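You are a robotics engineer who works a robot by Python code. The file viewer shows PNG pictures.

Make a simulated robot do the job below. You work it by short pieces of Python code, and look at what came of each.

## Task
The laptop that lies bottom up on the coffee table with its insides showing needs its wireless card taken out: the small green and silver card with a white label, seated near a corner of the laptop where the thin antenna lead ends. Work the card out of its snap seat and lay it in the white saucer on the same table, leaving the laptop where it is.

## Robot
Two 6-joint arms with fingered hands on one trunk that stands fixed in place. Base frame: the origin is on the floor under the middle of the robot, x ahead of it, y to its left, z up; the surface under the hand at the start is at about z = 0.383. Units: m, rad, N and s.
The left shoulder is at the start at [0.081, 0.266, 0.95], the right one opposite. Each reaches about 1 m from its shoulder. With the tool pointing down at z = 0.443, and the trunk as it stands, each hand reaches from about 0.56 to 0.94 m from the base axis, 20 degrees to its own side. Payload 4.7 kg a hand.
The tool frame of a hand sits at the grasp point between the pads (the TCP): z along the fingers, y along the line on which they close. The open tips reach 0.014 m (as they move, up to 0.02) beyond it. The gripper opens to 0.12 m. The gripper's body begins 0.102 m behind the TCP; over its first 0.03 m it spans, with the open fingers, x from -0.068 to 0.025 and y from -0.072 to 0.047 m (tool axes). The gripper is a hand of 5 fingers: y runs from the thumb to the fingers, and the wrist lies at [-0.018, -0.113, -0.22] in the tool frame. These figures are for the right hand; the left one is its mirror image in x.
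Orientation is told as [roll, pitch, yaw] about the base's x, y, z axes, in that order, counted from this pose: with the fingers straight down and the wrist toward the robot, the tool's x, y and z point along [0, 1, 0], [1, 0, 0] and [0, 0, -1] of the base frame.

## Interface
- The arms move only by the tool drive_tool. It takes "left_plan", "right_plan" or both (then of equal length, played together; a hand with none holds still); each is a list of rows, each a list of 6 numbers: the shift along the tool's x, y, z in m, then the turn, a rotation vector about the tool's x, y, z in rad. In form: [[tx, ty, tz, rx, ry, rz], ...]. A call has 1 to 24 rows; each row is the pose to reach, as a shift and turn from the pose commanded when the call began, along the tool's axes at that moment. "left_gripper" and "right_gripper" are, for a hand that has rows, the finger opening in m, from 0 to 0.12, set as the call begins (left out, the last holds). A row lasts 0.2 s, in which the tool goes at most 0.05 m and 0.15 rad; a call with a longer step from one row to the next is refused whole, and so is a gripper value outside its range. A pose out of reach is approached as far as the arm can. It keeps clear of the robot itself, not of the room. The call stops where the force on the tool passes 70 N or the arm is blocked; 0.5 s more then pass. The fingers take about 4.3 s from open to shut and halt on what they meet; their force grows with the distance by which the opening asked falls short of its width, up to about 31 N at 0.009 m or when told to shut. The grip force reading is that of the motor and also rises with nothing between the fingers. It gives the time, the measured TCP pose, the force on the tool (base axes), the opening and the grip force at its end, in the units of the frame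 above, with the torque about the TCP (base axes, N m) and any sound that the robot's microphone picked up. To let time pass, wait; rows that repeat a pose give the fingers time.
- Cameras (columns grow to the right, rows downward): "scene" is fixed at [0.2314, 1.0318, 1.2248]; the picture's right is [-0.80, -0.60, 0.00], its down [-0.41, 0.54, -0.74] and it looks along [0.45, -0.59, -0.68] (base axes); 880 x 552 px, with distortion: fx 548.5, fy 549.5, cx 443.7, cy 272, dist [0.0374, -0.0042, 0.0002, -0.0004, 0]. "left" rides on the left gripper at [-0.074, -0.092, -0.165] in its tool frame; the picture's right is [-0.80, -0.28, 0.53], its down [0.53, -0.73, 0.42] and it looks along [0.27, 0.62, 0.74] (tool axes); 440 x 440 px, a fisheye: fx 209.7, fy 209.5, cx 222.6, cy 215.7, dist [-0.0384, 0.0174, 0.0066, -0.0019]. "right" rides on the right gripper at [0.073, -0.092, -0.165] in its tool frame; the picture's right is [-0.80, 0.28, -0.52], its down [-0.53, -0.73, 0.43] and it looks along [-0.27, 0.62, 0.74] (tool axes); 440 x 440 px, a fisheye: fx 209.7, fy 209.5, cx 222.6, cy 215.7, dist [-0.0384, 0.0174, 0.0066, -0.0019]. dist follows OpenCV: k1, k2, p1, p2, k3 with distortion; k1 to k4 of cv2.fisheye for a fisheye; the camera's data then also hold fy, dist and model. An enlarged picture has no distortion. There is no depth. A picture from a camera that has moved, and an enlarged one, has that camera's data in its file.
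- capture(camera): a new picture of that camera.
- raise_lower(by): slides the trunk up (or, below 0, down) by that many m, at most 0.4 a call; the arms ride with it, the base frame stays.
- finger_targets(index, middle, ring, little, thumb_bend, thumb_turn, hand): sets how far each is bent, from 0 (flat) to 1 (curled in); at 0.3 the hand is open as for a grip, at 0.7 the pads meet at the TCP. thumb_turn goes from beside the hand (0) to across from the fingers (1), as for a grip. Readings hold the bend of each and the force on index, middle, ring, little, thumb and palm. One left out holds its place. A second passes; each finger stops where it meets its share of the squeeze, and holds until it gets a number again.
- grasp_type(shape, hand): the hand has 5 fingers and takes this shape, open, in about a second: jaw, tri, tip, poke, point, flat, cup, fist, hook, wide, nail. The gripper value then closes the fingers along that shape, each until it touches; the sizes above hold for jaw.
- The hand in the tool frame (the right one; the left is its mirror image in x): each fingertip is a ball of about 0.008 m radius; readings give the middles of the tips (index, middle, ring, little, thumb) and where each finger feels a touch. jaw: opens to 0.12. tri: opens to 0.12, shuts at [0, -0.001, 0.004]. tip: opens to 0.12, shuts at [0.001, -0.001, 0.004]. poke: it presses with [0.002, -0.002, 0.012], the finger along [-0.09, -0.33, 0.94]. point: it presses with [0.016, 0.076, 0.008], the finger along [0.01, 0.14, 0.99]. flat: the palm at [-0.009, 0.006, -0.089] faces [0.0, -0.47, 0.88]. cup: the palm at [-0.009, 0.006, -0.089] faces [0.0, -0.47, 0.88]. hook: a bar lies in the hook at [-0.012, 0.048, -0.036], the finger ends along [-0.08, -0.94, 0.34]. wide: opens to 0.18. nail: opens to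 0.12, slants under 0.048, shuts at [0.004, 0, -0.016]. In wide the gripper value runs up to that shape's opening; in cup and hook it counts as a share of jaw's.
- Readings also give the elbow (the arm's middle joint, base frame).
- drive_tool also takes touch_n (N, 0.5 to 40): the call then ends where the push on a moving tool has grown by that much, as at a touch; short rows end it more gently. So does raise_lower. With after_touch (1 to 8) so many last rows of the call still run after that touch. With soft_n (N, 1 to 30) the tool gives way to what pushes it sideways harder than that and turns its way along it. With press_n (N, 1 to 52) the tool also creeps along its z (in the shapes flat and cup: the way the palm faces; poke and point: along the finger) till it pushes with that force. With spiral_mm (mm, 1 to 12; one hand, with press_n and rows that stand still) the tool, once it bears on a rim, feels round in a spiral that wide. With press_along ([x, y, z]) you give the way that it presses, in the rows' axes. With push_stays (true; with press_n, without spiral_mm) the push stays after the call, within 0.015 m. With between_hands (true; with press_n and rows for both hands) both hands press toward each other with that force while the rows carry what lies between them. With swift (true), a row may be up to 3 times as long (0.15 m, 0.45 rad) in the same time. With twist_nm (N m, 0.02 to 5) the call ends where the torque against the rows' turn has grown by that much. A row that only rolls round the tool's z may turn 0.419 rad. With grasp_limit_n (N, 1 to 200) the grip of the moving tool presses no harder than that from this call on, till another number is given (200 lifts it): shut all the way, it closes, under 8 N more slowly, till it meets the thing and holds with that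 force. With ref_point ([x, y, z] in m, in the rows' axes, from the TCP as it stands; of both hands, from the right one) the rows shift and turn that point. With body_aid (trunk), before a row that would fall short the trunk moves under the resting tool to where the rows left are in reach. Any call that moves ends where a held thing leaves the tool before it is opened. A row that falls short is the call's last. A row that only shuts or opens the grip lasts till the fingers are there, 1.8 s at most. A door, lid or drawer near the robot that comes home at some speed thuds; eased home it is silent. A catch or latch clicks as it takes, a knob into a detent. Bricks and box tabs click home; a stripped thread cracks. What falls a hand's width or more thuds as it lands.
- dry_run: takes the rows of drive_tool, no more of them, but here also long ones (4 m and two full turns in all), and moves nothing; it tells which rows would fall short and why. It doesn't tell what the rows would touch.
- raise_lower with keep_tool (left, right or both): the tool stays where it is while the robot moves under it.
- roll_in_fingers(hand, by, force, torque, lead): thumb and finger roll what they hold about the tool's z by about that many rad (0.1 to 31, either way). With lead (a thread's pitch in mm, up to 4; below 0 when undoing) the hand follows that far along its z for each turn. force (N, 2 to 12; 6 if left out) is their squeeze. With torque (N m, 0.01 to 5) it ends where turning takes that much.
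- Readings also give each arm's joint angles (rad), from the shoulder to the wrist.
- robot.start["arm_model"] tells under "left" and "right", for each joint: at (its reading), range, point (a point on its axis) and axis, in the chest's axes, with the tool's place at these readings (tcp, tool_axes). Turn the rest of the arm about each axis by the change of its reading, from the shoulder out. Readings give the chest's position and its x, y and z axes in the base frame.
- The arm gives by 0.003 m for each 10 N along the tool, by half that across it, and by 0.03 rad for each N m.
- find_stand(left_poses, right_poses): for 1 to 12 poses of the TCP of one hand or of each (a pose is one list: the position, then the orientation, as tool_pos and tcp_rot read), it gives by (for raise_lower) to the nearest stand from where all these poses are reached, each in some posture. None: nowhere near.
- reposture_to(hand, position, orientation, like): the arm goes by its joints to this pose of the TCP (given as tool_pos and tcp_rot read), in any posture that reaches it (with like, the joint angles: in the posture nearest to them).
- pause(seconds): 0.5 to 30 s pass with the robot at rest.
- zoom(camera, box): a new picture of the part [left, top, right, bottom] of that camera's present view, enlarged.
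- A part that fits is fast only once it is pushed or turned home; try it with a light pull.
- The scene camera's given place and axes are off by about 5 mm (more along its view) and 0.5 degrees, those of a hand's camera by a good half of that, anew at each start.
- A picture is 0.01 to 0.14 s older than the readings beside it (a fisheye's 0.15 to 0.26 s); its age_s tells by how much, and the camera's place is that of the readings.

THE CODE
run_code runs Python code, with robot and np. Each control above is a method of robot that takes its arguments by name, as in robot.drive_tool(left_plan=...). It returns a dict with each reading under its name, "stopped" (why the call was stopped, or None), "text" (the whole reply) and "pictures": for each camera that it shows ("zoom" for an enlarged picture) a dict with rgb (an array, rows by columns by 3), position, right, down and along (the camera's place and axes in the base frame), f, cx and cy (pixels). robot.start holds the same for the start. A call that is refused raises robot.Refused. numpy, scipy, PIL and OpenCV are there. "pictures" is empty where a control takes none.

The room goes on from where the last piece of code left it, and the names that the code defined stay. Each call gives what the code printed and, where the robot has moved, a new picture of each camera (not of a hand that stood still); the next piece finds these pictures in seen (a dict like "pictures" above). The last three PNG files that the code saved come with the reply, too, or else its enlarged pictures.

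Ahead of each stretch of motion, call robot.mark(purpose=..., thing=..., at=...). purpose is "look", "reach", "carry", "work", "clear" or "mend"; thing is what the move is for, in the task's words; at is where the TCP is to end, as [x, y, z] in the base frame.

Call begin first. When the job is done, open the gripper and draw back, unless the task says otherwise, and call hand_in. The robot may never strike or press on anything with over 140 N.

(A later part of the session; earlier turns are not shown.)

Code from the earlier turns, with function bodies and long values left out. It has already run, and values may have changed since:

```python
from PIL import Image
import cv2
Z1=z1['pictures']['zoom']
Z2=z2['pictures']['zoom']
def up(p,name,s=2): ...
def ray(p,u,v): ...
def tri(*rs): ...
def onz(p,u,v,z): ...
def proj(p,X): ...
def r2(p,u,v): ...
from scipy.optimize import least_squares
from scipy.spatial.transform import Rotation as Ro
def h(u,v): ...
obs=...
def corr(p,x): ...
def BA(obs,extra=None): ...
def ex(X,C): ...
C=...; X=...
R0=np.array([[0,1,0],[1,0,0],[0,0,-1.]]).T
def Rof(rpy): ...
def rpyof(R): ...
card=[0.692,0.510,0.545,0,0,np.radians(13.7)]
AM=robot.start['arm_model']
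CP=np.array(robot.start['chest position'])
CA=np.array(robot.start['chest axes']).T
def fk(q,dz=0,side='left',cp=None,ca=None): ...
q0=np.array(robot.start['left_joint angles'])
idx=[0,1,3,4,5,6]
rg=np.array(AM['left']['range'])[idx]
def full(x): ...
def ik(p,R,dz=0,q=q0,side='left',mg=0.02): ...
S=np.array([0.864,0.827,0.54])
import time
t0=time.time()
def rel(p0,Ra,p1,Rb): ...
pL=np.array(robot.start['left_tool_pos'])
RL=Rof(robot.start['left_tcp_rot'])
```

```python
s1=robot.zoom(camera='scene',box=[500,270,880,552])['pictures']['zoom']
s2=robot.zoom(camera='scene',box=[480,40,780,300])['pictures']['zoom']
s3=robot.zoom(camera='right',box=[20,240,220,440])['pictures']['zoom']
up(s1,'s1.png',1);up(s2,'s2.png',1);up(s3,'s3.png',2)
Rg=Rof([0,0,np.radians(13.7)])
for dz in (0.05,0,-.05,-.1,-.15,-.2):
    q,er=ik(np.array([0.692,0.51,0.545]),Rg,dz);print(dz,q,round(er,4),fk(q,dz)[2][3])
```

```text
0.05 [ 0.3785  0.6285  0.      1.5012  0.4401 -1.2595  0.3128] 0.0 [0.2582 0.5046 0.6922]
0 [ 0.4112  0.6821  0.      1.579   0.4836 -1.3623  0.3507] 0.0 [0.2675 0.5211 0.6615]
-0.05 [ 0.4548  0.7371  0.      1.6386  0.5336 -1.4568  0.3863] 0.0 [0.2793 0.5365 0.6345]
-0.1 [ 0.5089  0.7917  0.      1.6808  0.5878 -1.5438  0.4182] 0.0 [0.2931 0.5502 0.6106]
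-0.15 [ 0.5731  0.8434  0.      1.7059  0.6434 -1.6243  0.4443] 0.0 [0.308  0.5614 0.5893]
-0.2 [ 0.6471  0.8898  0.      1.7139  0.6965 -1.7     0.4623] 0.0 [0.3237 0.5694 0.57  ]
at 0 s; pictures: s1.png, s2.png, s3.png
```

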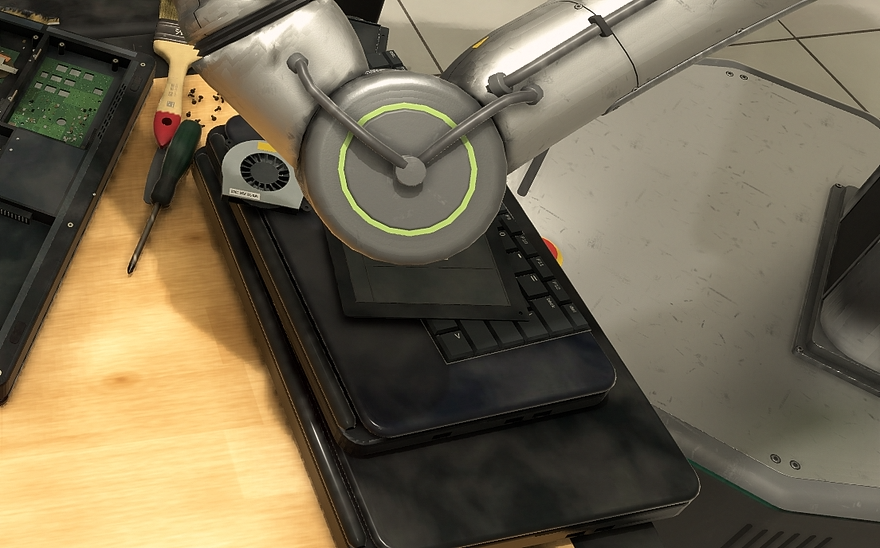

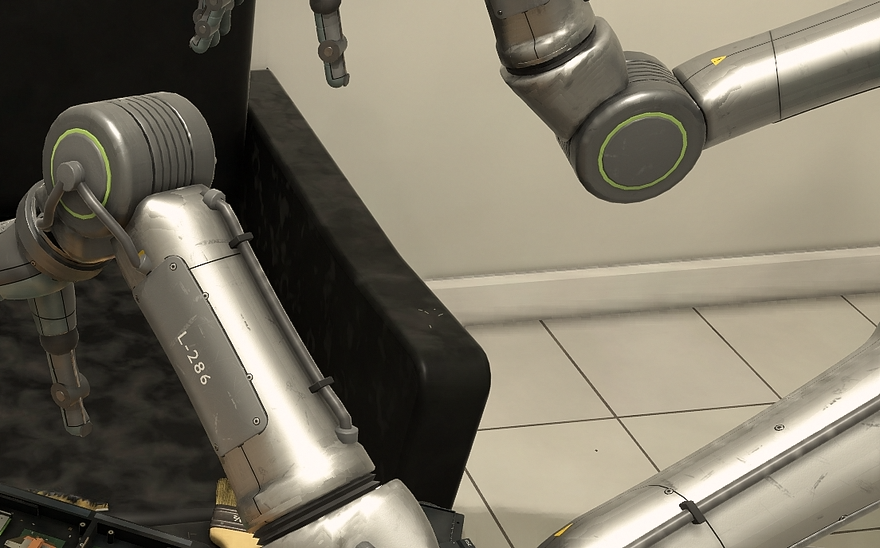

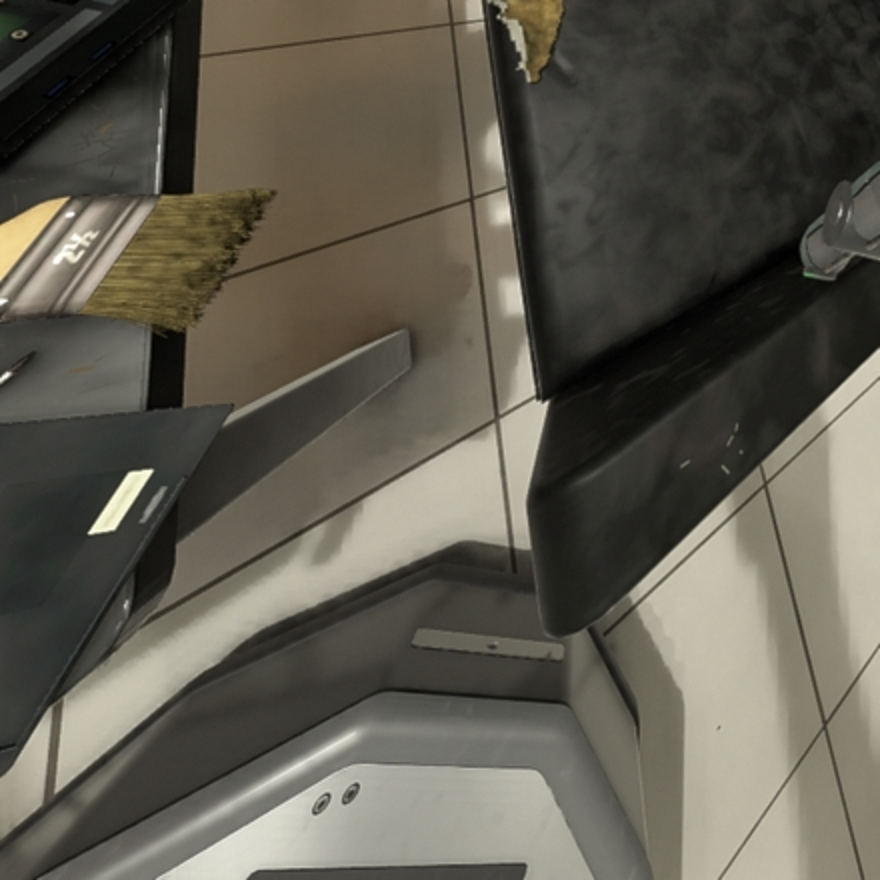

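```python
S1=corr(s1,C['scene']);S2=corr(s2,C['scene']);S3=corr(s3,C['right'])
print('armrest',tri(ray(S2,430,326),r2(S3,685,465)),tri(ray(S2,423,311),r2(S3,736,428)),tri(ray(S2,596,450),r2(S3,719,727)))
for uv in ((420,365),(485,355),(252,72),(268,70)): print(onz(S2,*uv,.56))
# stack
for z in (.518,.55,.58,.6):
    print(z,[onz(S1,*uv,z)[:2] for uv in ((365,435),(612,375),(698,482),(343,313),(528,318),(222,197),(589,328))])
s4=robot.zoom(camera='scene',box=[590,450,700,552])['pictures']['zoom']
im=np.clip((s4['rgb']/255.)**.55*255,0,255).astype('uint8');Image.fromarray(im).save('s4.png')
print(proj(S1,[0.2917,0.5752,0.7424]),S1['f'],np.linalg.norm(np.array([0.2917,0.5752,0.7424])-S1['position']))
```

```text
armrest (array([0.5149, 0.0084, 0.5551]), [np.float64(0.0023294823407796115), np.float64(0.0023294823407794636)]) (array([ 0.5351, -0.0197,  0.5498]), [np.float64(0.003742181528583401), np.float64(0.0037421815285833657)]) (array([ 0.3381, -0.167 ,  0.365 ]), [np.float64(0.002591602426680385), np.float64(0.0025916024266805057)])
[0.4918 0.0818 0.56  ]
[0.4481 0.0275 0.56  ]
[ 0.9664 -0.4232  0.56  ]
[ 0.952  -0.4431  0.56  ]
0.518 [array([0.2393, 0.6021]), array([0.117 , 0.4537]), array([0.0511, 0.499 ]), array([0.2905, 0.5233]), array([0.1792, 0.4437]), array([0.4142, 0.4829]), array([0.1407, 0.4248])]
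0.55 [array([0.2389, 0.6213]), array([0.1222, 0.4795]), array([0.0592, 0.5228]), array([0.2878, 0.546 ]), array([0.1815, 0.47  ]), array([0.4059, 0.5075]), array([0.1448, 0.4519])]
0.58 [array([0.2385, 0.6393]), array([0.1269, 0.5037]), array([0.0667, 0.5452]), array([0.2852, 0.5673]), array([0.1837, 0.4947]), array([0.3981, 0.5305]), array([0.1486, 0.4774])]
0.6 [array([0.2383, 0.6512]), array([0.1301, 0.5199]), array([0.0718, 0.56  ]), array([0.2835, 0.5815]), array([0.1851, 0.5111]), array([0.393 , 0.5458]), array([0.1511, 0.4943])]
[388.0687 163.0233] 1079.0 0.6667952257451577
at 0 s; pictures: s4.png
```

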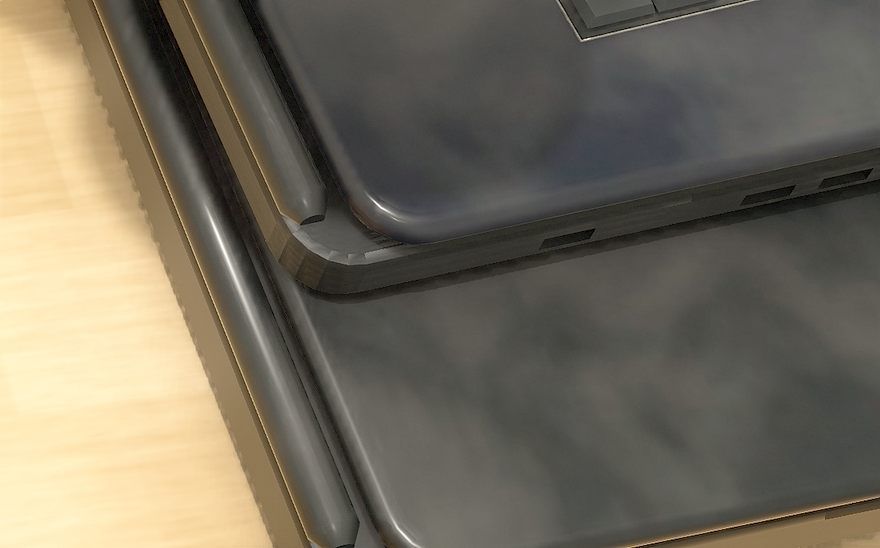

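```python
def upg(p,name,s=2,gm=.6):
    im=np.clip((p['rgb']/255.)**gm*255,0,255).astype('uint8')
    Image.fromarray(im).resize((im.shape[1]*s,im.shape[0]*s),Image.BICUBIC).save(name)
t1=robot.zoom(camera='scene',box=[520,265,690,385])['pictures']['zoom']
t2=robot.zoom(camera='left',box=[290,385,345,440])['pictures']['zoom']
t3=robot.zoom(camera='right',box=[0,300,100,400])['pictures']['zoom']
upg(t1,'t1.png',1);upg(t2,'t2.png');upg(t3,'t3.png')
```

```text
at 0 s; pictures: t1.png, t2.png, t3.png
```

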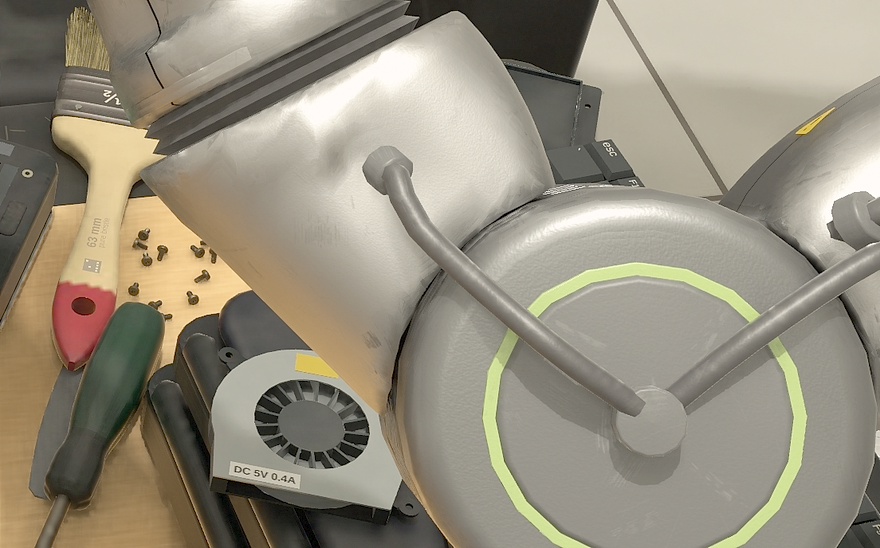

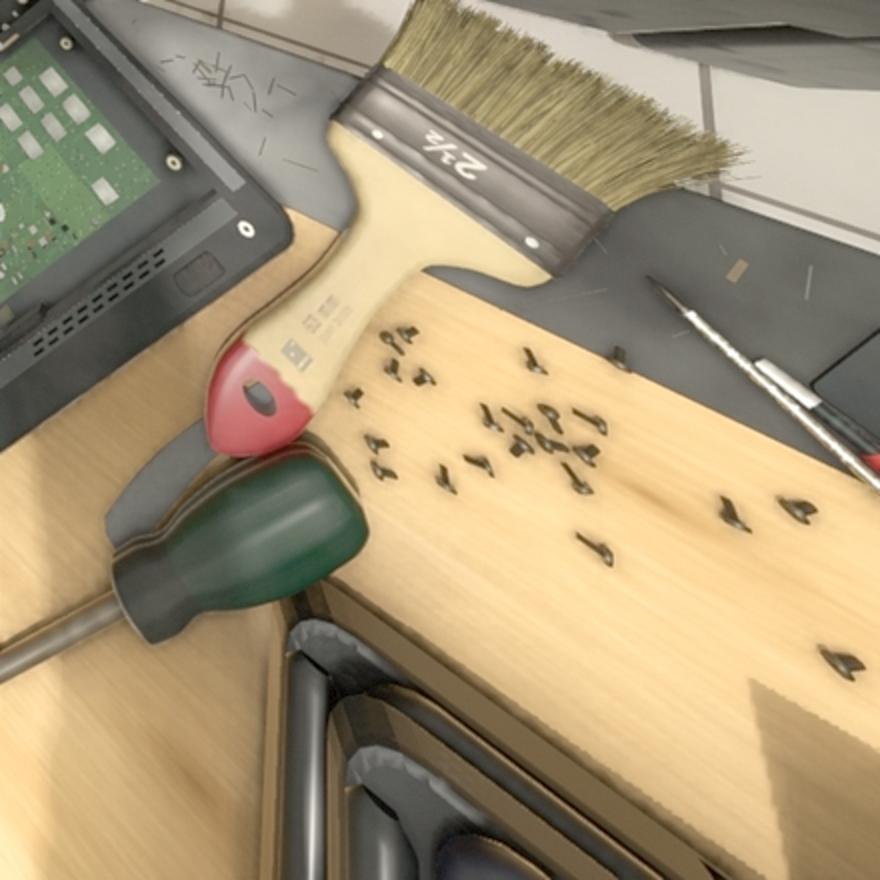

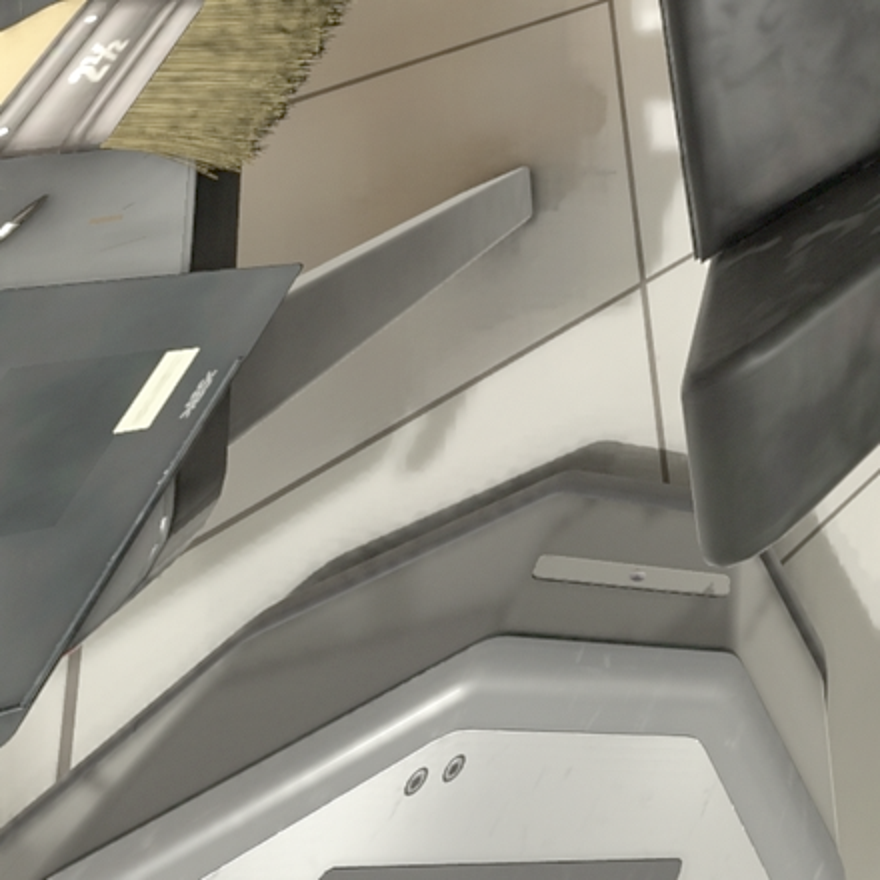

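```python
T1=corr(t1,C['scene']);T2=corr(t2,C['left'])
print(tri(ray(T1,152,372),r2(T2,296,626)),tri(ray(T1,186,323),r2(T2,358,752)),tri(ray(T1,228,302),r2(T2,450,838)),tri(ray(T1,144,234),r2(T2,407,333)))
def elbow_low(q,dz,side='left'):
    p,R,pp=fk(q,dz,side)
    q2=q.copy();q2[3]+=1e-3
    ax=Ro.from_matrix(fk(q2,dz,side)[1]@R.T).as_rotvec()/1e-3
    return pp[3],pp[3][2]-abs(ax[2])*.055-np.sqrt(1-ax[2]**2)*.06
for dz in (0,.05,.1,.15):
    q,er=ik(np.array([0.692,0.51,0.545]),Rg,dz);print('grasp',dz,q,round(er,4),elbow_low(q,dz))
for dz in (-.1,-.125,-.15,-.175,-.2):
  for back in (0.01,.02):
    for pitch in (25,30,35):
        q,er=ik(S-back*np.array([.82,.57,0]),Rof([0,-np.radians(pitch),np.radians(40)]),dz)
        print('place',dz,back,pitch,q,round(er,4),elbow_low(q,dz))
```

```text
(array([0.4484, 0.4728, 0.543 ]), [np.float64(0.0007191376673163512), np.float64(0.0007191376673163519)]) (array([0.4417, 0.4688, 0.57  ]), [np.float64(0.0011718655200310911), np.float64(0.0011718655200312837)]) (array([0.4334, 0.4574, 0.576 ]), [np.float64(0.0019484595010738376), np.float64(0.001948459501073822)]) (array([0.4922, 0.395 , 0.5194]), [np.float64(0.00018444818677334755), np.float64(0.0001844481867731281)])
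grasp 0 [ 0.4112  0.6821  0.      1.579   0.4836 -1.3623  0.3507] 0.0 (array([0.2675, 0.5211, 0.6615]), np.float64(0.5805046759819221))
grasp 0.05 [ 0.3785  0.6285  0.      1.5012  0.4401 -1.2595  0.3128] 0.0 (array([0.2582, 0.5046, 0.6922]), np.float64(0.6115557033654155))
grasp 0.1 [ 0.3578  0.5778  0.      1.4038  0.4046 -1.1476  0.2732] 0.0 (array([0.2524, 0.4878, 0.7266]), np.float64(0.6465872929438992))
grasp 0.15 [ 0.3503  0.5309  0.      1.284   0.3787 -1.0255  0.2314] 0.0 (array([0.2512, 0.4711, 0.7651]), np.float64(0.6857517604683067))
place -0.1 0.01 25 [ 1.0365  0.8132  0.      0.1703  0.2422 -0.3633  0.3173] 0.0134 (array([0.4263, 0.5107, 0.7654]), np.float64(0.6859862744877411))
place -0.1 0.01 30 [ 1.0131  0.8003  0.      0.1703  0.1168 -0.2628  0.4483] 0.0056 (array([0.4244, 0.509 , 0.7547]), np.float64(0.6752100575549939))
place -0.1 0.01 35 [ 0.9725  0.7869  0.      0.2037 -0.1527 -0.1889  0.7308] 0.0 (array([0.419 , 0.5089, 0.7382]), np.float64(0.658461974027082))
place -0.1 0.02 25 [ 1.0346  0.8128  0.      0.1702  0.2463 -0.3652  0.314 ] 0.0039 (array([0.426 , 0.5108, 0.7646]), np.float64(0.6852386765991615))
place -0.1 0.02 30 [ 0.9117  0.805   0.      0.3766  0.1033 -0.3801  0.5136] 0.0 (array([0.4034, 0.5208, 0.7225]), np.float64(0.6422323048198127))
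place -0.1 0.02 35 [ 0.833   0.7952  0.      0.4903 -0.0737 -0.3529  0.7162] 0.0 (array([0.3868, 0.5253, 0.6957]), np.float64(0.6151164485406542))
place -0.125 0.01 25 [ 1.0678  0.8284  0.      0.1702  0.2571 -0.3956  0.2876] 0.0084 (array([0.4287, 0.5124, 0.7543]), np.float64(0.6750588845936039))
place -0.125 0.01 30 [ 1.0334  0.8163  0.      0.1925  0.1538 -0.3064  0.4027] 0.0 (array([0.4252, 0.5121, 0.74  ]), np.float64(0.6605778832274534))
place -0.125 0.01 35 [ 0.8939  0.81    0.      0.4306 -0.0221 -0.3454  0.6403] 0.0 (array([0.3987, 0.5242, 0.693 ]), np.float64(0.612621217972269))
place -0.125 0.02 25 [ 1.0124  0.8308  0.      0.281   0.2452 -0.4591  0.3316] 0.0 (array([0.4188, 0.5189, 0.7361]), np.float64(0.6563795707478858))
place -0.125 0.02 30 [ 0.8863  0.8261  0.      0.4915  0.1301 -0.4739  0.5064] 0.0 (array([0.3943, 0.53  , 0.6944]), np.float64(0.6139408294698724))
place -0.125 0.02 35 [ 0.8179  0.8167  0.      0.5828 -0.0124 -0.4315  0.6687] 0.0 (array([0.3798, 0.5334, 0.6714]), np.float64(0.5906774393611308))
place -0.15 0.01 25 [ 1.1     0.8433  0.      0.1702  0.267  -0.4285  0.262 ] 0.0042 (array([0.4308, 0.5137, 0.7434]), np.float64(0.6644054723225983))
place -0.15 0.01 30 [ 0.9645  0.8381  0.      0.3986  0.1621 -0.4528  0.4364] 0.0 (array([0.4086, 0.5261, 0.697 ]), np.float64(0.6169040980985883))
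place -0.15 0.01 35 [ 0.8779  0.8307  0.      0.5259  0.03   -0.4269  0.6021] 0.0 (array([0.3917, 0.5322, 0.6679]), np.float64(0.5873864543945946))
place -0.15 0.02 25 [ 0.9802  0.8508  0.      0.411   0.2459 -0.5617  0.3563] 0.0 (array([0.4092, 0.5285, 0.7049]), np.float64(0.6249149724624703))
place -0.15 0.02 30 [ 0.8811  0.8461  0.      0.5649  0.1534 -0.5444  0.4939] 0.0 (array([0.3898, 0.5367, 0.6726]), np.float64(0.5920244688741078))
place -0.15 0.02 35 [ 0.8153  0.8376  0.      0.6497  0.032  -0.4964  0.6337] 0.0 (array([0.3759, 0.5401, 0.6509]), np.float64(0.5700195325184049))
place -0.175 0.01 25 [ 1.133   0.8579  0.      0.1701  0.2725 -0.4616  0.2398] 0.0008 (array([0.4325, 0.5148, 0.7327]), np.float64(0.653993125395895))
place -0.175 0.01 30 [ 0.9562  0.8572  0.      0.4795  0.1792 -0.5281  0.4307] 0.0 (array([0.4035, 0.5328, 0.6737]), np.float64(0.5934672672925891))
place -0.175 0.01 35 [ 0.8768  0.8505  0.      0.591   0.068  -0.4917  0.5719] 0.0 (array([0.3881, 0.5384, 0.6474]), np.float64(0.5667381086723583))
place -0.175 0.02 25 [ 0.9784  0.8692  0.      0.4791  0.2535 -0.6302  0.3578] 0.0 (array([0.4055, 0.5343, 0.6835]), np.float64(0.603403276000973))
place -0.175 0.02 30 [ 0.8863  0.8654  0.      0.6174  0.1742 -0.6034  0.4793] 0.0 (array([0.3876, 0.542 , 0.6539]), np.float64(0.5732363117753969))
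place -0.175 0.02 35 [ 0.8209  0.8578  0.      0.7006  0.068  -0.5529  0.6041] 0.0 (array([0.374 , 0.5458, 0.6326]), np.float64(0.5516891963174579))
place -0.2 0.01 25 [ 1.0963  0.8758  0.      0.311   0.2663 -0.5713  0.274 ] 0.0 (array([0.4237, 0.5243, 0.6988]), np.float64(0.6196353786718186))
place -0.2 0.01 30 [ 0.9622  0.8751  0.      0.5319  0.1952 -0.5877  0.4188] 0.0 (array([0.4013, 0.5377, 0.6548]), np.float64(0.5744824439626522))
place -0.2 0.01 35 [ 0.8846  0.8695  0.      0.6384  0.099  -0.5471  0.545 ] 0.0 (array([0.3865, 0.5434, 0.6294]), np.float64(0.5487170907113265))
place -0.2 0.02 25 [ 0.989   0.8863  0.      0.523   0.2616 -0.6857  0.3516] 0.0 (array([0.4041, 0.5385, 0.6658]), np.float64(0.5856909777497784))
place -0.2 0.02 30 [ 0.899   0.8837  0.      0.6557  0.1927 -0.655   0.463 ] 0.0 (array([0.387 , 0.5463, 0.6372]), np.float64(0.5565444397397368))
place -0.2 0.02 35 [ 0.8328  0.8773  0.      0.7396  0.0986 -0.6032  0.5772] 0.0 (array([0.3735, 0.5505, 0.616 ]), np.float64(0.5350547718127457))
at 0 s; pictures: none, as the robot has not moved
```

```python
cen=(X['c_nl']+X['c_nr']+X['c_fl']+X['c_fr'])/4
th=np.radians(13.7);ew=np.array([np.cos(th),np.sin(th),0]);eu=np.array([-np.sin(th),np.cos(th),0])
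def ortho(p,cen,z,half=.055,n=880,gm=.6):
    s=np.linspace(-half,half,n);U,W=np.meshgrid(-s,-s)
    Pn=np.array([cen[0],cen[1],z])+U[...,None]*eu+W[...,None]*ew-p['position']
    w=Pn@p['along'];mx=p['cx']+p['f']*(Pn@p['right'])/w;my=p['cy']+p['f']*(Pn@p['down'])/w
    im=cv2.remap(p['rgb'],mx.astype('f4'),my.astype('f4'),cv2.INTER_CUBIC)
    im=np.clip((im/255.)**gm*255,0,255).astype('uint8')
    for k in range(-int(half*100),int(half*100)+1):
        x=int((half-k*.01)/(2*half)*(n-1));cv2.line(im,(x,0),(x,12),(255,255,0),1);cv2.line(im,(0,x),(12,x),(255,255,0),1)
        cv2.putText(im,str(k*10),(x-10,26),0,.4,(255,255,0));cv2.putText(im,str(k*10),(14,x+4),0,.4,(255,255,0))
    return im
Image.fromarray(ortho(corr(Z2,C['left']),cen,.54)).save('o1.png')
Image.fromarray(ortho(corr(Z1,C['scene']),cen,.54)).save('o2.png')
print(cen)
```

```text
[0.6934 0.5022 0.5399]
at 0 s; pictures: o1.png, o2.png
```

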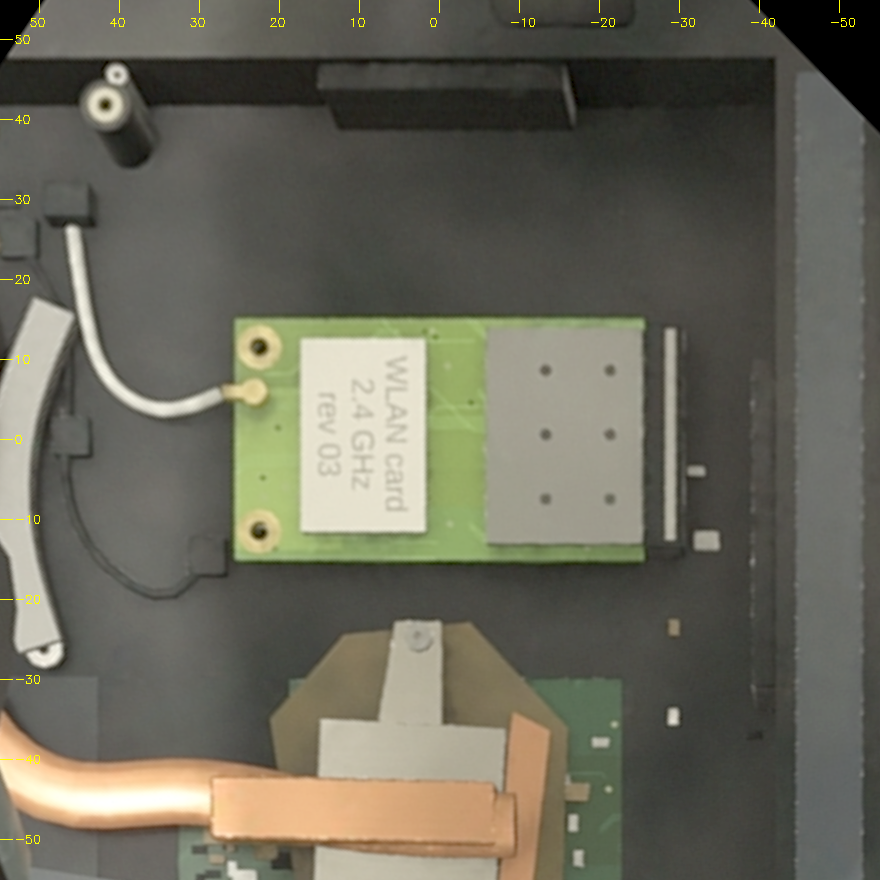

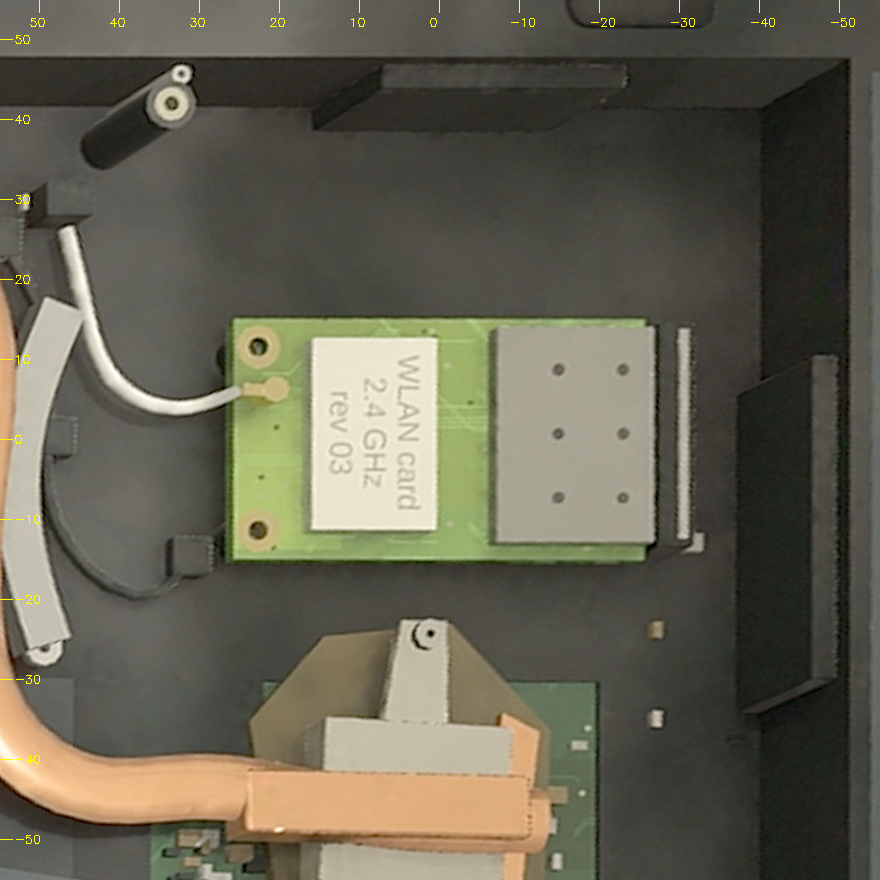

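```python
def show(r):
    print('stopped:',r['stopped'])
    print('\n'.join(l for l in r['text'].split('\n') if not l.startswith('right_') and not l.startswith('chest axes')))
G=cen+eu*.013
robot.mark(purpose='reach',thing='wireless card',at=[float(x) for x in G+[0,0,.003]])
r=robot.raise_lower(by=.08,keep_tool='left');show(r)
r=robot.grasp_type(shape='nail',hand='left');show(r)
```

```text
stopped: None
time_s: 1.8
left_tool_pos: [0.6782, 0.4941, 0.6889]
left_tcp_rot: [-0.003, 0.001, 0.0]
left_contact_force: [-0.3, -0.6, 0.4]
left_ft_torque: [-0.02, -0.03, 0.04]
left_gripper_width: 0.1197
left_grip_force: 0.1
left_shape: jaw
left_bend: [0.3, 0.3, 0.3, 0.3, 0.3, 0.97]
left_finger forces: [0.1, 0.0, 0.0, 0.0, 0.1, 0.0]
left_fingertips: [[-0.008, 0.0677, 0.0042], [0.0135, 0.0685, 0.0053], [0.0329, 0.0689, 0.0004], [0.0515, 0.0675, -0.022], [0.0001, -0.0695, 0.003]]
left_joint angles: [0.436, 0.792, 0.0, 1.695, 0.721, -1.436, 0.211]
left_elbow: [0.2655, 0.5574, 0.7756]
trunk travel left (down, up): [-0.504, 0.436]
chest position: [0.0038, 0.0021, 1.0276]
stopped: None
time_s: 2.7
left_tool_pos: [0.6786, 0.4933, 0.6906]
left_tcp_rot: [-0.003, 0.001, 0.0]
left_contact_force: [0.5, 0.3, -0.2]
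left_ft_torque: [-0.01, -0.05, -0.02]
left_gripper_width: 0.1141
left_grip_force: 0.1
left_shape: nail
left_bend: [0.31, 0.92, 0.92, 0.92, 0.31, 0.97]
left_finger forces: [0.0, 0.0, 0.0, 0.1, 0.0, 0.1]
left_fingertips: [[0.0002, 0.0674, 0.0032], [0.0098, -0.0044, -0.0533], [0.0293, -0.0089, -0.0593], [0.0433, -0.0114, -0.0662], [-0.0005, -0.0687, 0.002]]
left_joint angles: [0.436, 0.792, 0.0, 1.696, 0.721, -1.436, 0.213]
left_elbow: [0.2655, 0.5574, 0.7756]
trunk travel left (down, up): [-0.504, 0.436]
chest position: [0.0038, 0.0021, 1.0275]
at 3 s; pictures: scene, right, left
```

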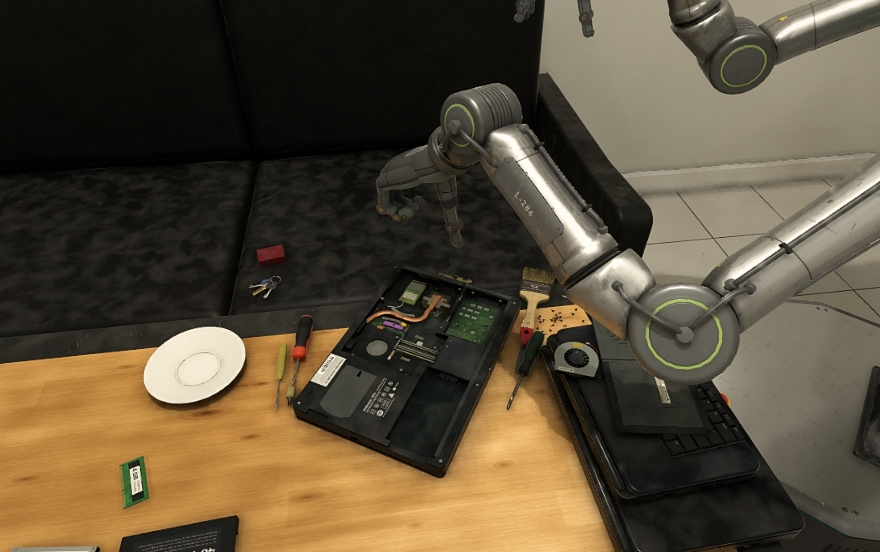

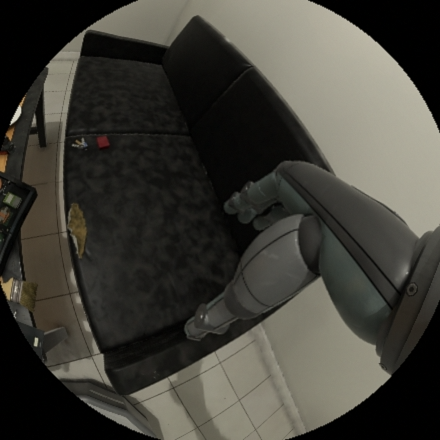

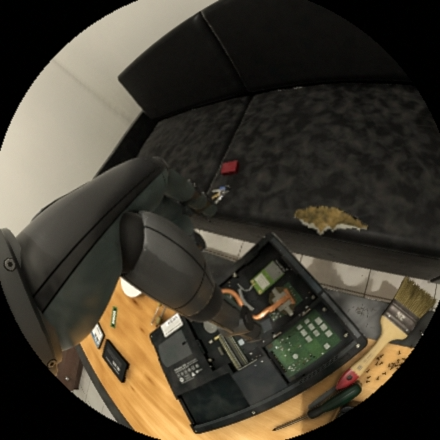

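```python
cmd={'p':np.array([0.678,0.4933,0.6894]),'R':Rof([-0.003,0.001,0.0])}
def seg(p0,Ra,p1,Rb,n,ease=True):
    rv=Ro.from_matrix(Ra.T@Rb).as_rotvec();out=[]
    for i in range(1,n+1):
        s=i/n
        if ease: s=s*s*(3-2*s)
        out.append((p0+(np.array(p1)-p0)*s,Ra@Ro.from_rotvec(rv*s).as_matrix()))
    return out
def run(poses,**kw):
    rows=[rel(cmd['p'],cmd['R'],p,R) for p,R in poses]
    r=robot.drive_tool(left_plan=rows,**kw)
    if r['stopped'] is None and 'press_n' not in kw: cmd['p'],cmd['R']=poses[-1]
    else: cmd['p']=np.array(r['left_tool_pos']);cmd['R']=Rof(r['left_tcp_rot'])
    show(r);return r
def go(p,R,n,ease=True,**kw): return run(seg(cmd['p'],cmd['R'],p,R,n,ease),**kw)
H=G+eu*.002;H[2]=.565
r=go(H,Rg,14,left_gripper=.040)
```

```text
stopped: None
time_s: 6.7
left_tool_pos: [0.6916, 0.516, 0.5681]
left_tcp_rot: [0.0, -0.002, 0.239]
left_contact_force: [0.0, 0.1, 0.5]
left_ft_torque: [0.0, 0.02, -0.01]
left_gripper_width: 0.0412
left_grip_force: 0.0
left_shape: nail
left_bend: [0.67, 0.93, 0.95, 0.96, 0.48, 1.0]
left_finger forces: [0.0, 0.0, 0.0, 0.0, 0.1, 0.1]
left_fingertips: [[-0.0014, 0.0281, -0.015], [0.01, -0.0037, -0.0553], [0.0301, -0.0085, -0.0651], [0.0422, -0.0099, -0.0735], [-0.0018, -0.0296, -0.0172]]
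left_joint angles: [0.365, 0.635, 0.0, 1.51, 0.443, -1.246, 0.314]
left_elbow: [0.2531, 0.5098, 0.7198]
left joints allow a turn about the tool's z of: [1.745, -2.269]
trunk travel left (down, up): [-0.504, 0.436]
chest position: [0.0038, 0.002, 1.0275]
at 7 s; pictures: scene, left
```

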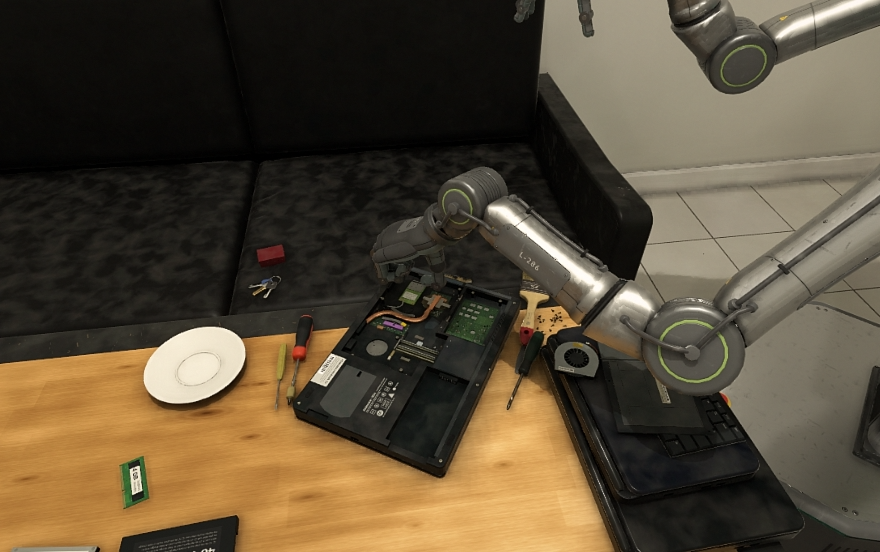

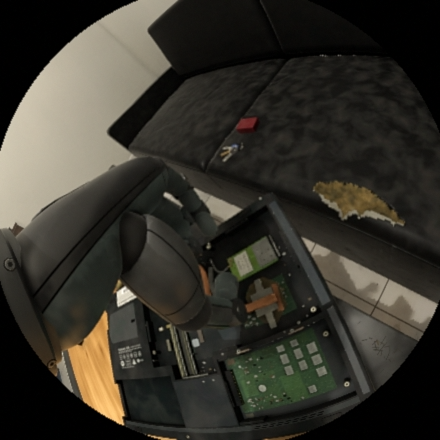

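```python
rh=r
h1r=robot.zoom(camera='left',box=[185,205,295,315]);h1=h1r['pictures']['zoom']
h2=robot.zoom(camera='scene',box=[365,250,465,320])['pictures']['zoom']
h3=robot.zoom(camera='right',box=[0,165,50,215])['pictures']['zoom']
upg(h1,'h1.png');upg(h2,'h2.png',1);upg(h3,'h3.png')
print(h1r['text']);print(h1['position'],seen['left']['position'],cmd)
```

```text
3.51 times; it has an f, cx and cy of its own
[0.6176 0.4208 0.7333] [0.6176 0.4208 0.7333] {'p': array([0.6898, 0.5167, 0.565 ]), 'R': array([[-0.2368,  0.9715,  0.    ],
       [ 0.9715,  0.2368, -0.    ],
       [ 0.    ,  0.    , -1.    ]])}
at 7 s; pictures: h1.png, h2.png, h3.png
```

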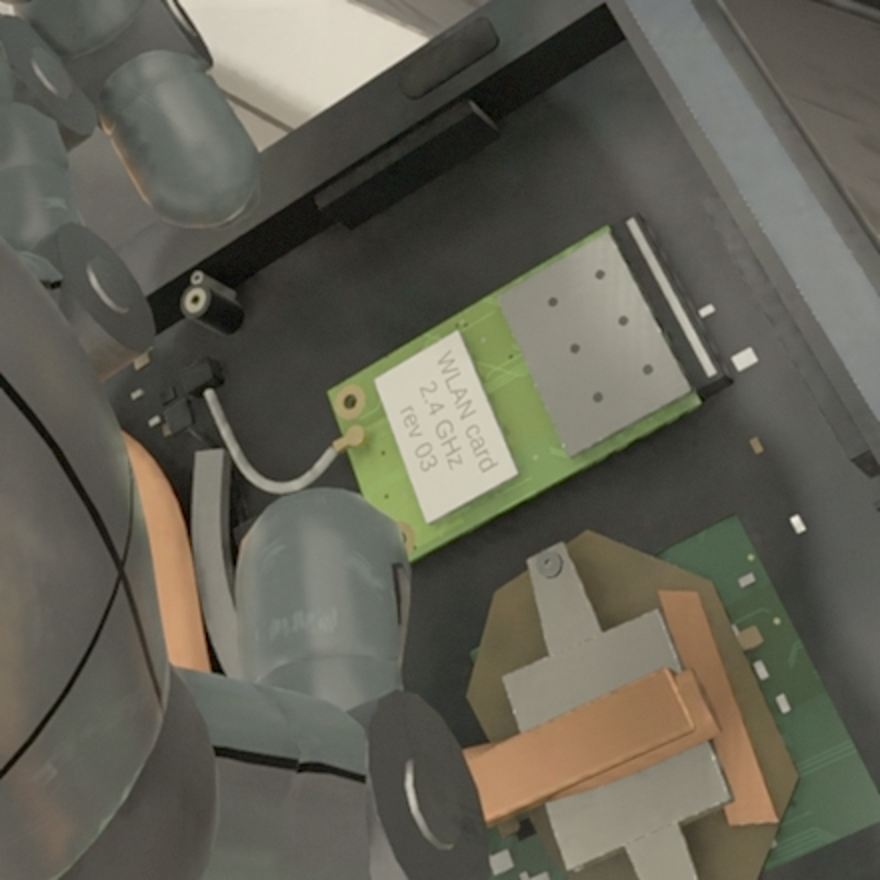

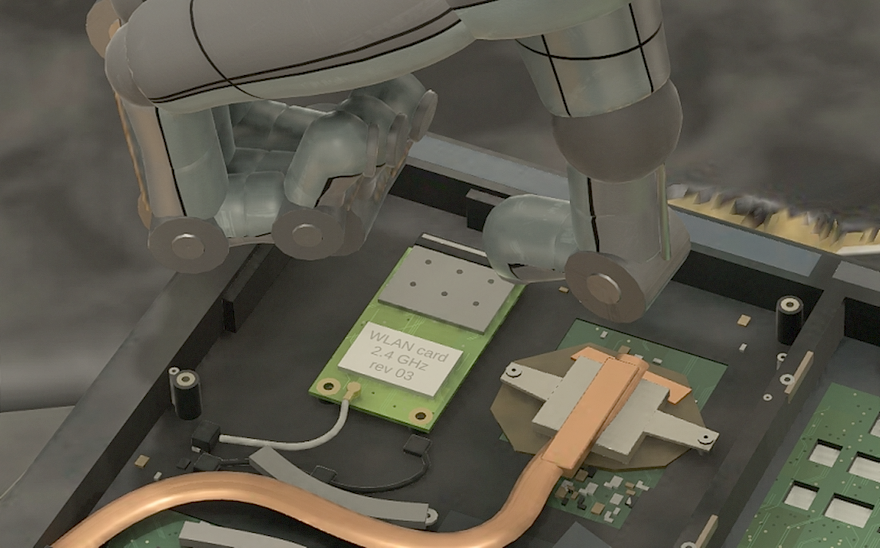

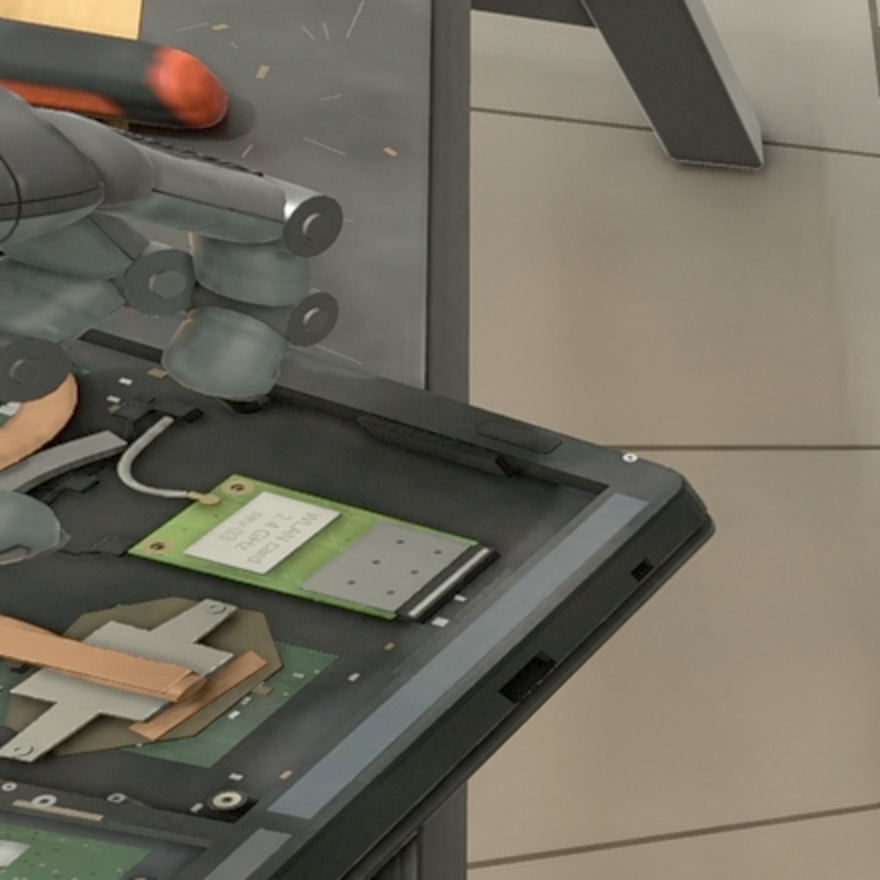

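```python
n1={'c_nl':(328,389),'c_fl':(607,226),'c_fr':(699,399),'h1':(349,401),'d1':(600,274),'d3':(648,369),'d4':(553,301),'d6':(598,397),'l1':(458,331),'l2':(519,473),'screw':(551,564),'smd':(756,445),'post':(196,299)}
n3={'c_nl':(235,475),'c_nr':(128,552),'h1':(238,488),'h2':(157,546),'d1':(437,552),'d3':(391,592),'d4':(400,542),'d6':(351,582),'l1':(339,512),'l2':(264,572),'screw':(215,607),'smd':(389,646),'cs':(630,457),'p2':(228,799)}
obs2=obs+[(k,'left',h1,h(*v)) for k,v in n1.items()]+[(k,'right',h3,h(*v)) for k,v in n3.items()]
def BA2(obs,extra=None):
    names=sorted({o[0] for o in obs});cams=['scene','left','right']
    views=sorted({tuple(o[2]['position']) for o in obs if o[1]!='scene'});nv=len(views)
    X0=[tri(*[ray(o[2],*o[3]) for o in obs if o[0]==n])[0] for n in names]
    sig=np.array([.005,.005,.008,.007,.007,.007]+([.0025]*3+[.004]*3)*2+([.001]*3+[.002]*3)*nv);N=len(sig)
    def un(x): return {c:x[6*i:6*i+6] for i,c in enumerate(cams+views)},dict(zip(names,x[N:].reshape(-1,3)))
    def res(x):
        C,X=un(x);r=list(x[:N]/sig);cache={}
        for n,cn,p,uv in obs:
            s={'scene':.0004,'left':.001,'right':.001}[cn]*(3 if n in('k1','k2','sd') else 1)
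            if id(p) not in cache: cache[id(p)]=corr(p,C[cn]+C.get(tuple(p['position']),0))
            o,dd=ray(cache[id(p)],*uv);v=X[n]-o;v/=np.linalg.norm(v);r+=list((v-dd)/s)
        if extra: r+=extra(X,C)
        return np.array(r)
    s=least_squares(res,np.r_[np.zeros(N),np.ravel(X0)],x_scale=.003)
    return *un(s.x),s
C,X,s=BA2(obs2,ex);print(s.cost,C)
cen=(X['c_nl']+X['c_nr']+X['c_fl']+X['c_fr'])/4;print(cen,X['cs'],X['smd'],X['k1'])
dd=X['c_nl']+X['c_nr']-X['c_fl']-X['c_fr'];print(np.degrees(np.arctan2(dd[1],dd[0]))-90)
def cp_(p,cn): return corr(p,C[cn]+C.get(tuple(p['position']),0))
H1,H2,H3=cp_(h1,'left'),cp_(h2,'scene'),cp_(h3,'right')
pT=np.array(rh['left_tool_pos']);RT=Rof(rh['left_tcp_rot']);tips=[pT+RT@np.array(t) for t in rh['left_fingertips']]
def ov(p,name,s,tips):
    im=np.clip((p['rgb']/255.)**.6*255,0,255).astype('uint8');im=cv2.resize(im,None,fx=s,fy=s,interpolation=cv2.INTER_CUBIC)
    for t in tips:
        v=t-p['position'];v/=np.linalg.norm(v);e1=np.cross(v,[0,0,1]);e1/=np.linalg.norm(e1);e2=np.cross(v,e1)
        pl=np.array([proj(p,t+.008*(np.cos(k)*e1+np.sin(k)*e2))*s for k in np.linspace(0,6.28,40)]).astype('i4')
        cv2.polylines(im,[pl],True,(255,0,0),1)
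    Image.fromarray(im).save(name)
ov(H1,'h1.png',2,[tips[0],tips[4]]);ov(H2,'h2.png',1,tips);ov(H3,'h3.png',2,[tips[0],tips[4]])
def onx(p,uv,x):
    o,d_=ray(p,*uv);o=RT.T@(o-pT);d_=RT.T@d_;return o+d_*(x-o[0])/d_[0]
for x in (-.009,-.012,-.015): print('idx DIP',onx(H3,h(314,319),x),'PIP',onx(H3,h(314,226),x))
for x in (.007,.010): print('thumb IP',onx(H2,(601,287),x))
for x in (-.011,-.014): print('thumb IP',onx(H1,h(430,805),x))
```

```text
8.820085800607487 {'scene': array([ 0.0032, -0.0047,  0.0022,  0.0012,  0.0045, -0.0036]), 'left': array([-0.002 ,  0.0006,  0.0027, -0.0001,  0.0001,  0.0041]), 'right': array([ 0.0015,  0.0013, -0.0004,  0.001 , -0.0004, -0.0024]), (np.float64(0.587), np.float64(0.4177), np.float64(0.8563)): array([ 0.0003,  0.0001,  0.0001, -0.0001,  0.0003,  0.0006]), (np.float64(0.6143), np.float64(0.1446), np.float64(0.9601)): array([ 0.0001,  0.0002, -0.    ,  0.0001, -0.0002, -0.0005]), (np.float64(0.6146), np.float64(0.1442), np.float64(1.0417)): array([ 0.0001,  0.0001, -0.    ,  0.0002,  0.0001, -0.0001]), (np.float64(0.6176), np.float64(0.4208), np.float64(0.7333)): array([-0.0006,  0.    ,  0.0003,  0.0001, -0.0003,  0.0004])}
[0.6935 0.5017 0.5401] [0.7557 0.4753 0.549 ] [0.6781 0.4681 0.5383] [0.7898 0.8644 0.5174]
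13.49254843950601
idx DIP [-0.009   0.0448 -0.0255] PIP [-0.009   0.0611 -0.0484]
idx DIP [-0.012   0.043  -0.0295] PIP [-0.012   0.0591 -0.0522]
idx DIP [-0.015   0.0411 -0.0335] PIP [-0.015   0.0571 -0.0561]
thumb IP [ 0.007  -0.0565 -0.0278]
thumb IP [ 0.01   -0.0579 -0.031 ]
thumb IP [-0.011  -0.0608 -0.0319]
thumb IP [-0.014  -0.0623 -0.0384]
at 7 s; pictures: h1.png, h2.png, h3.png
```

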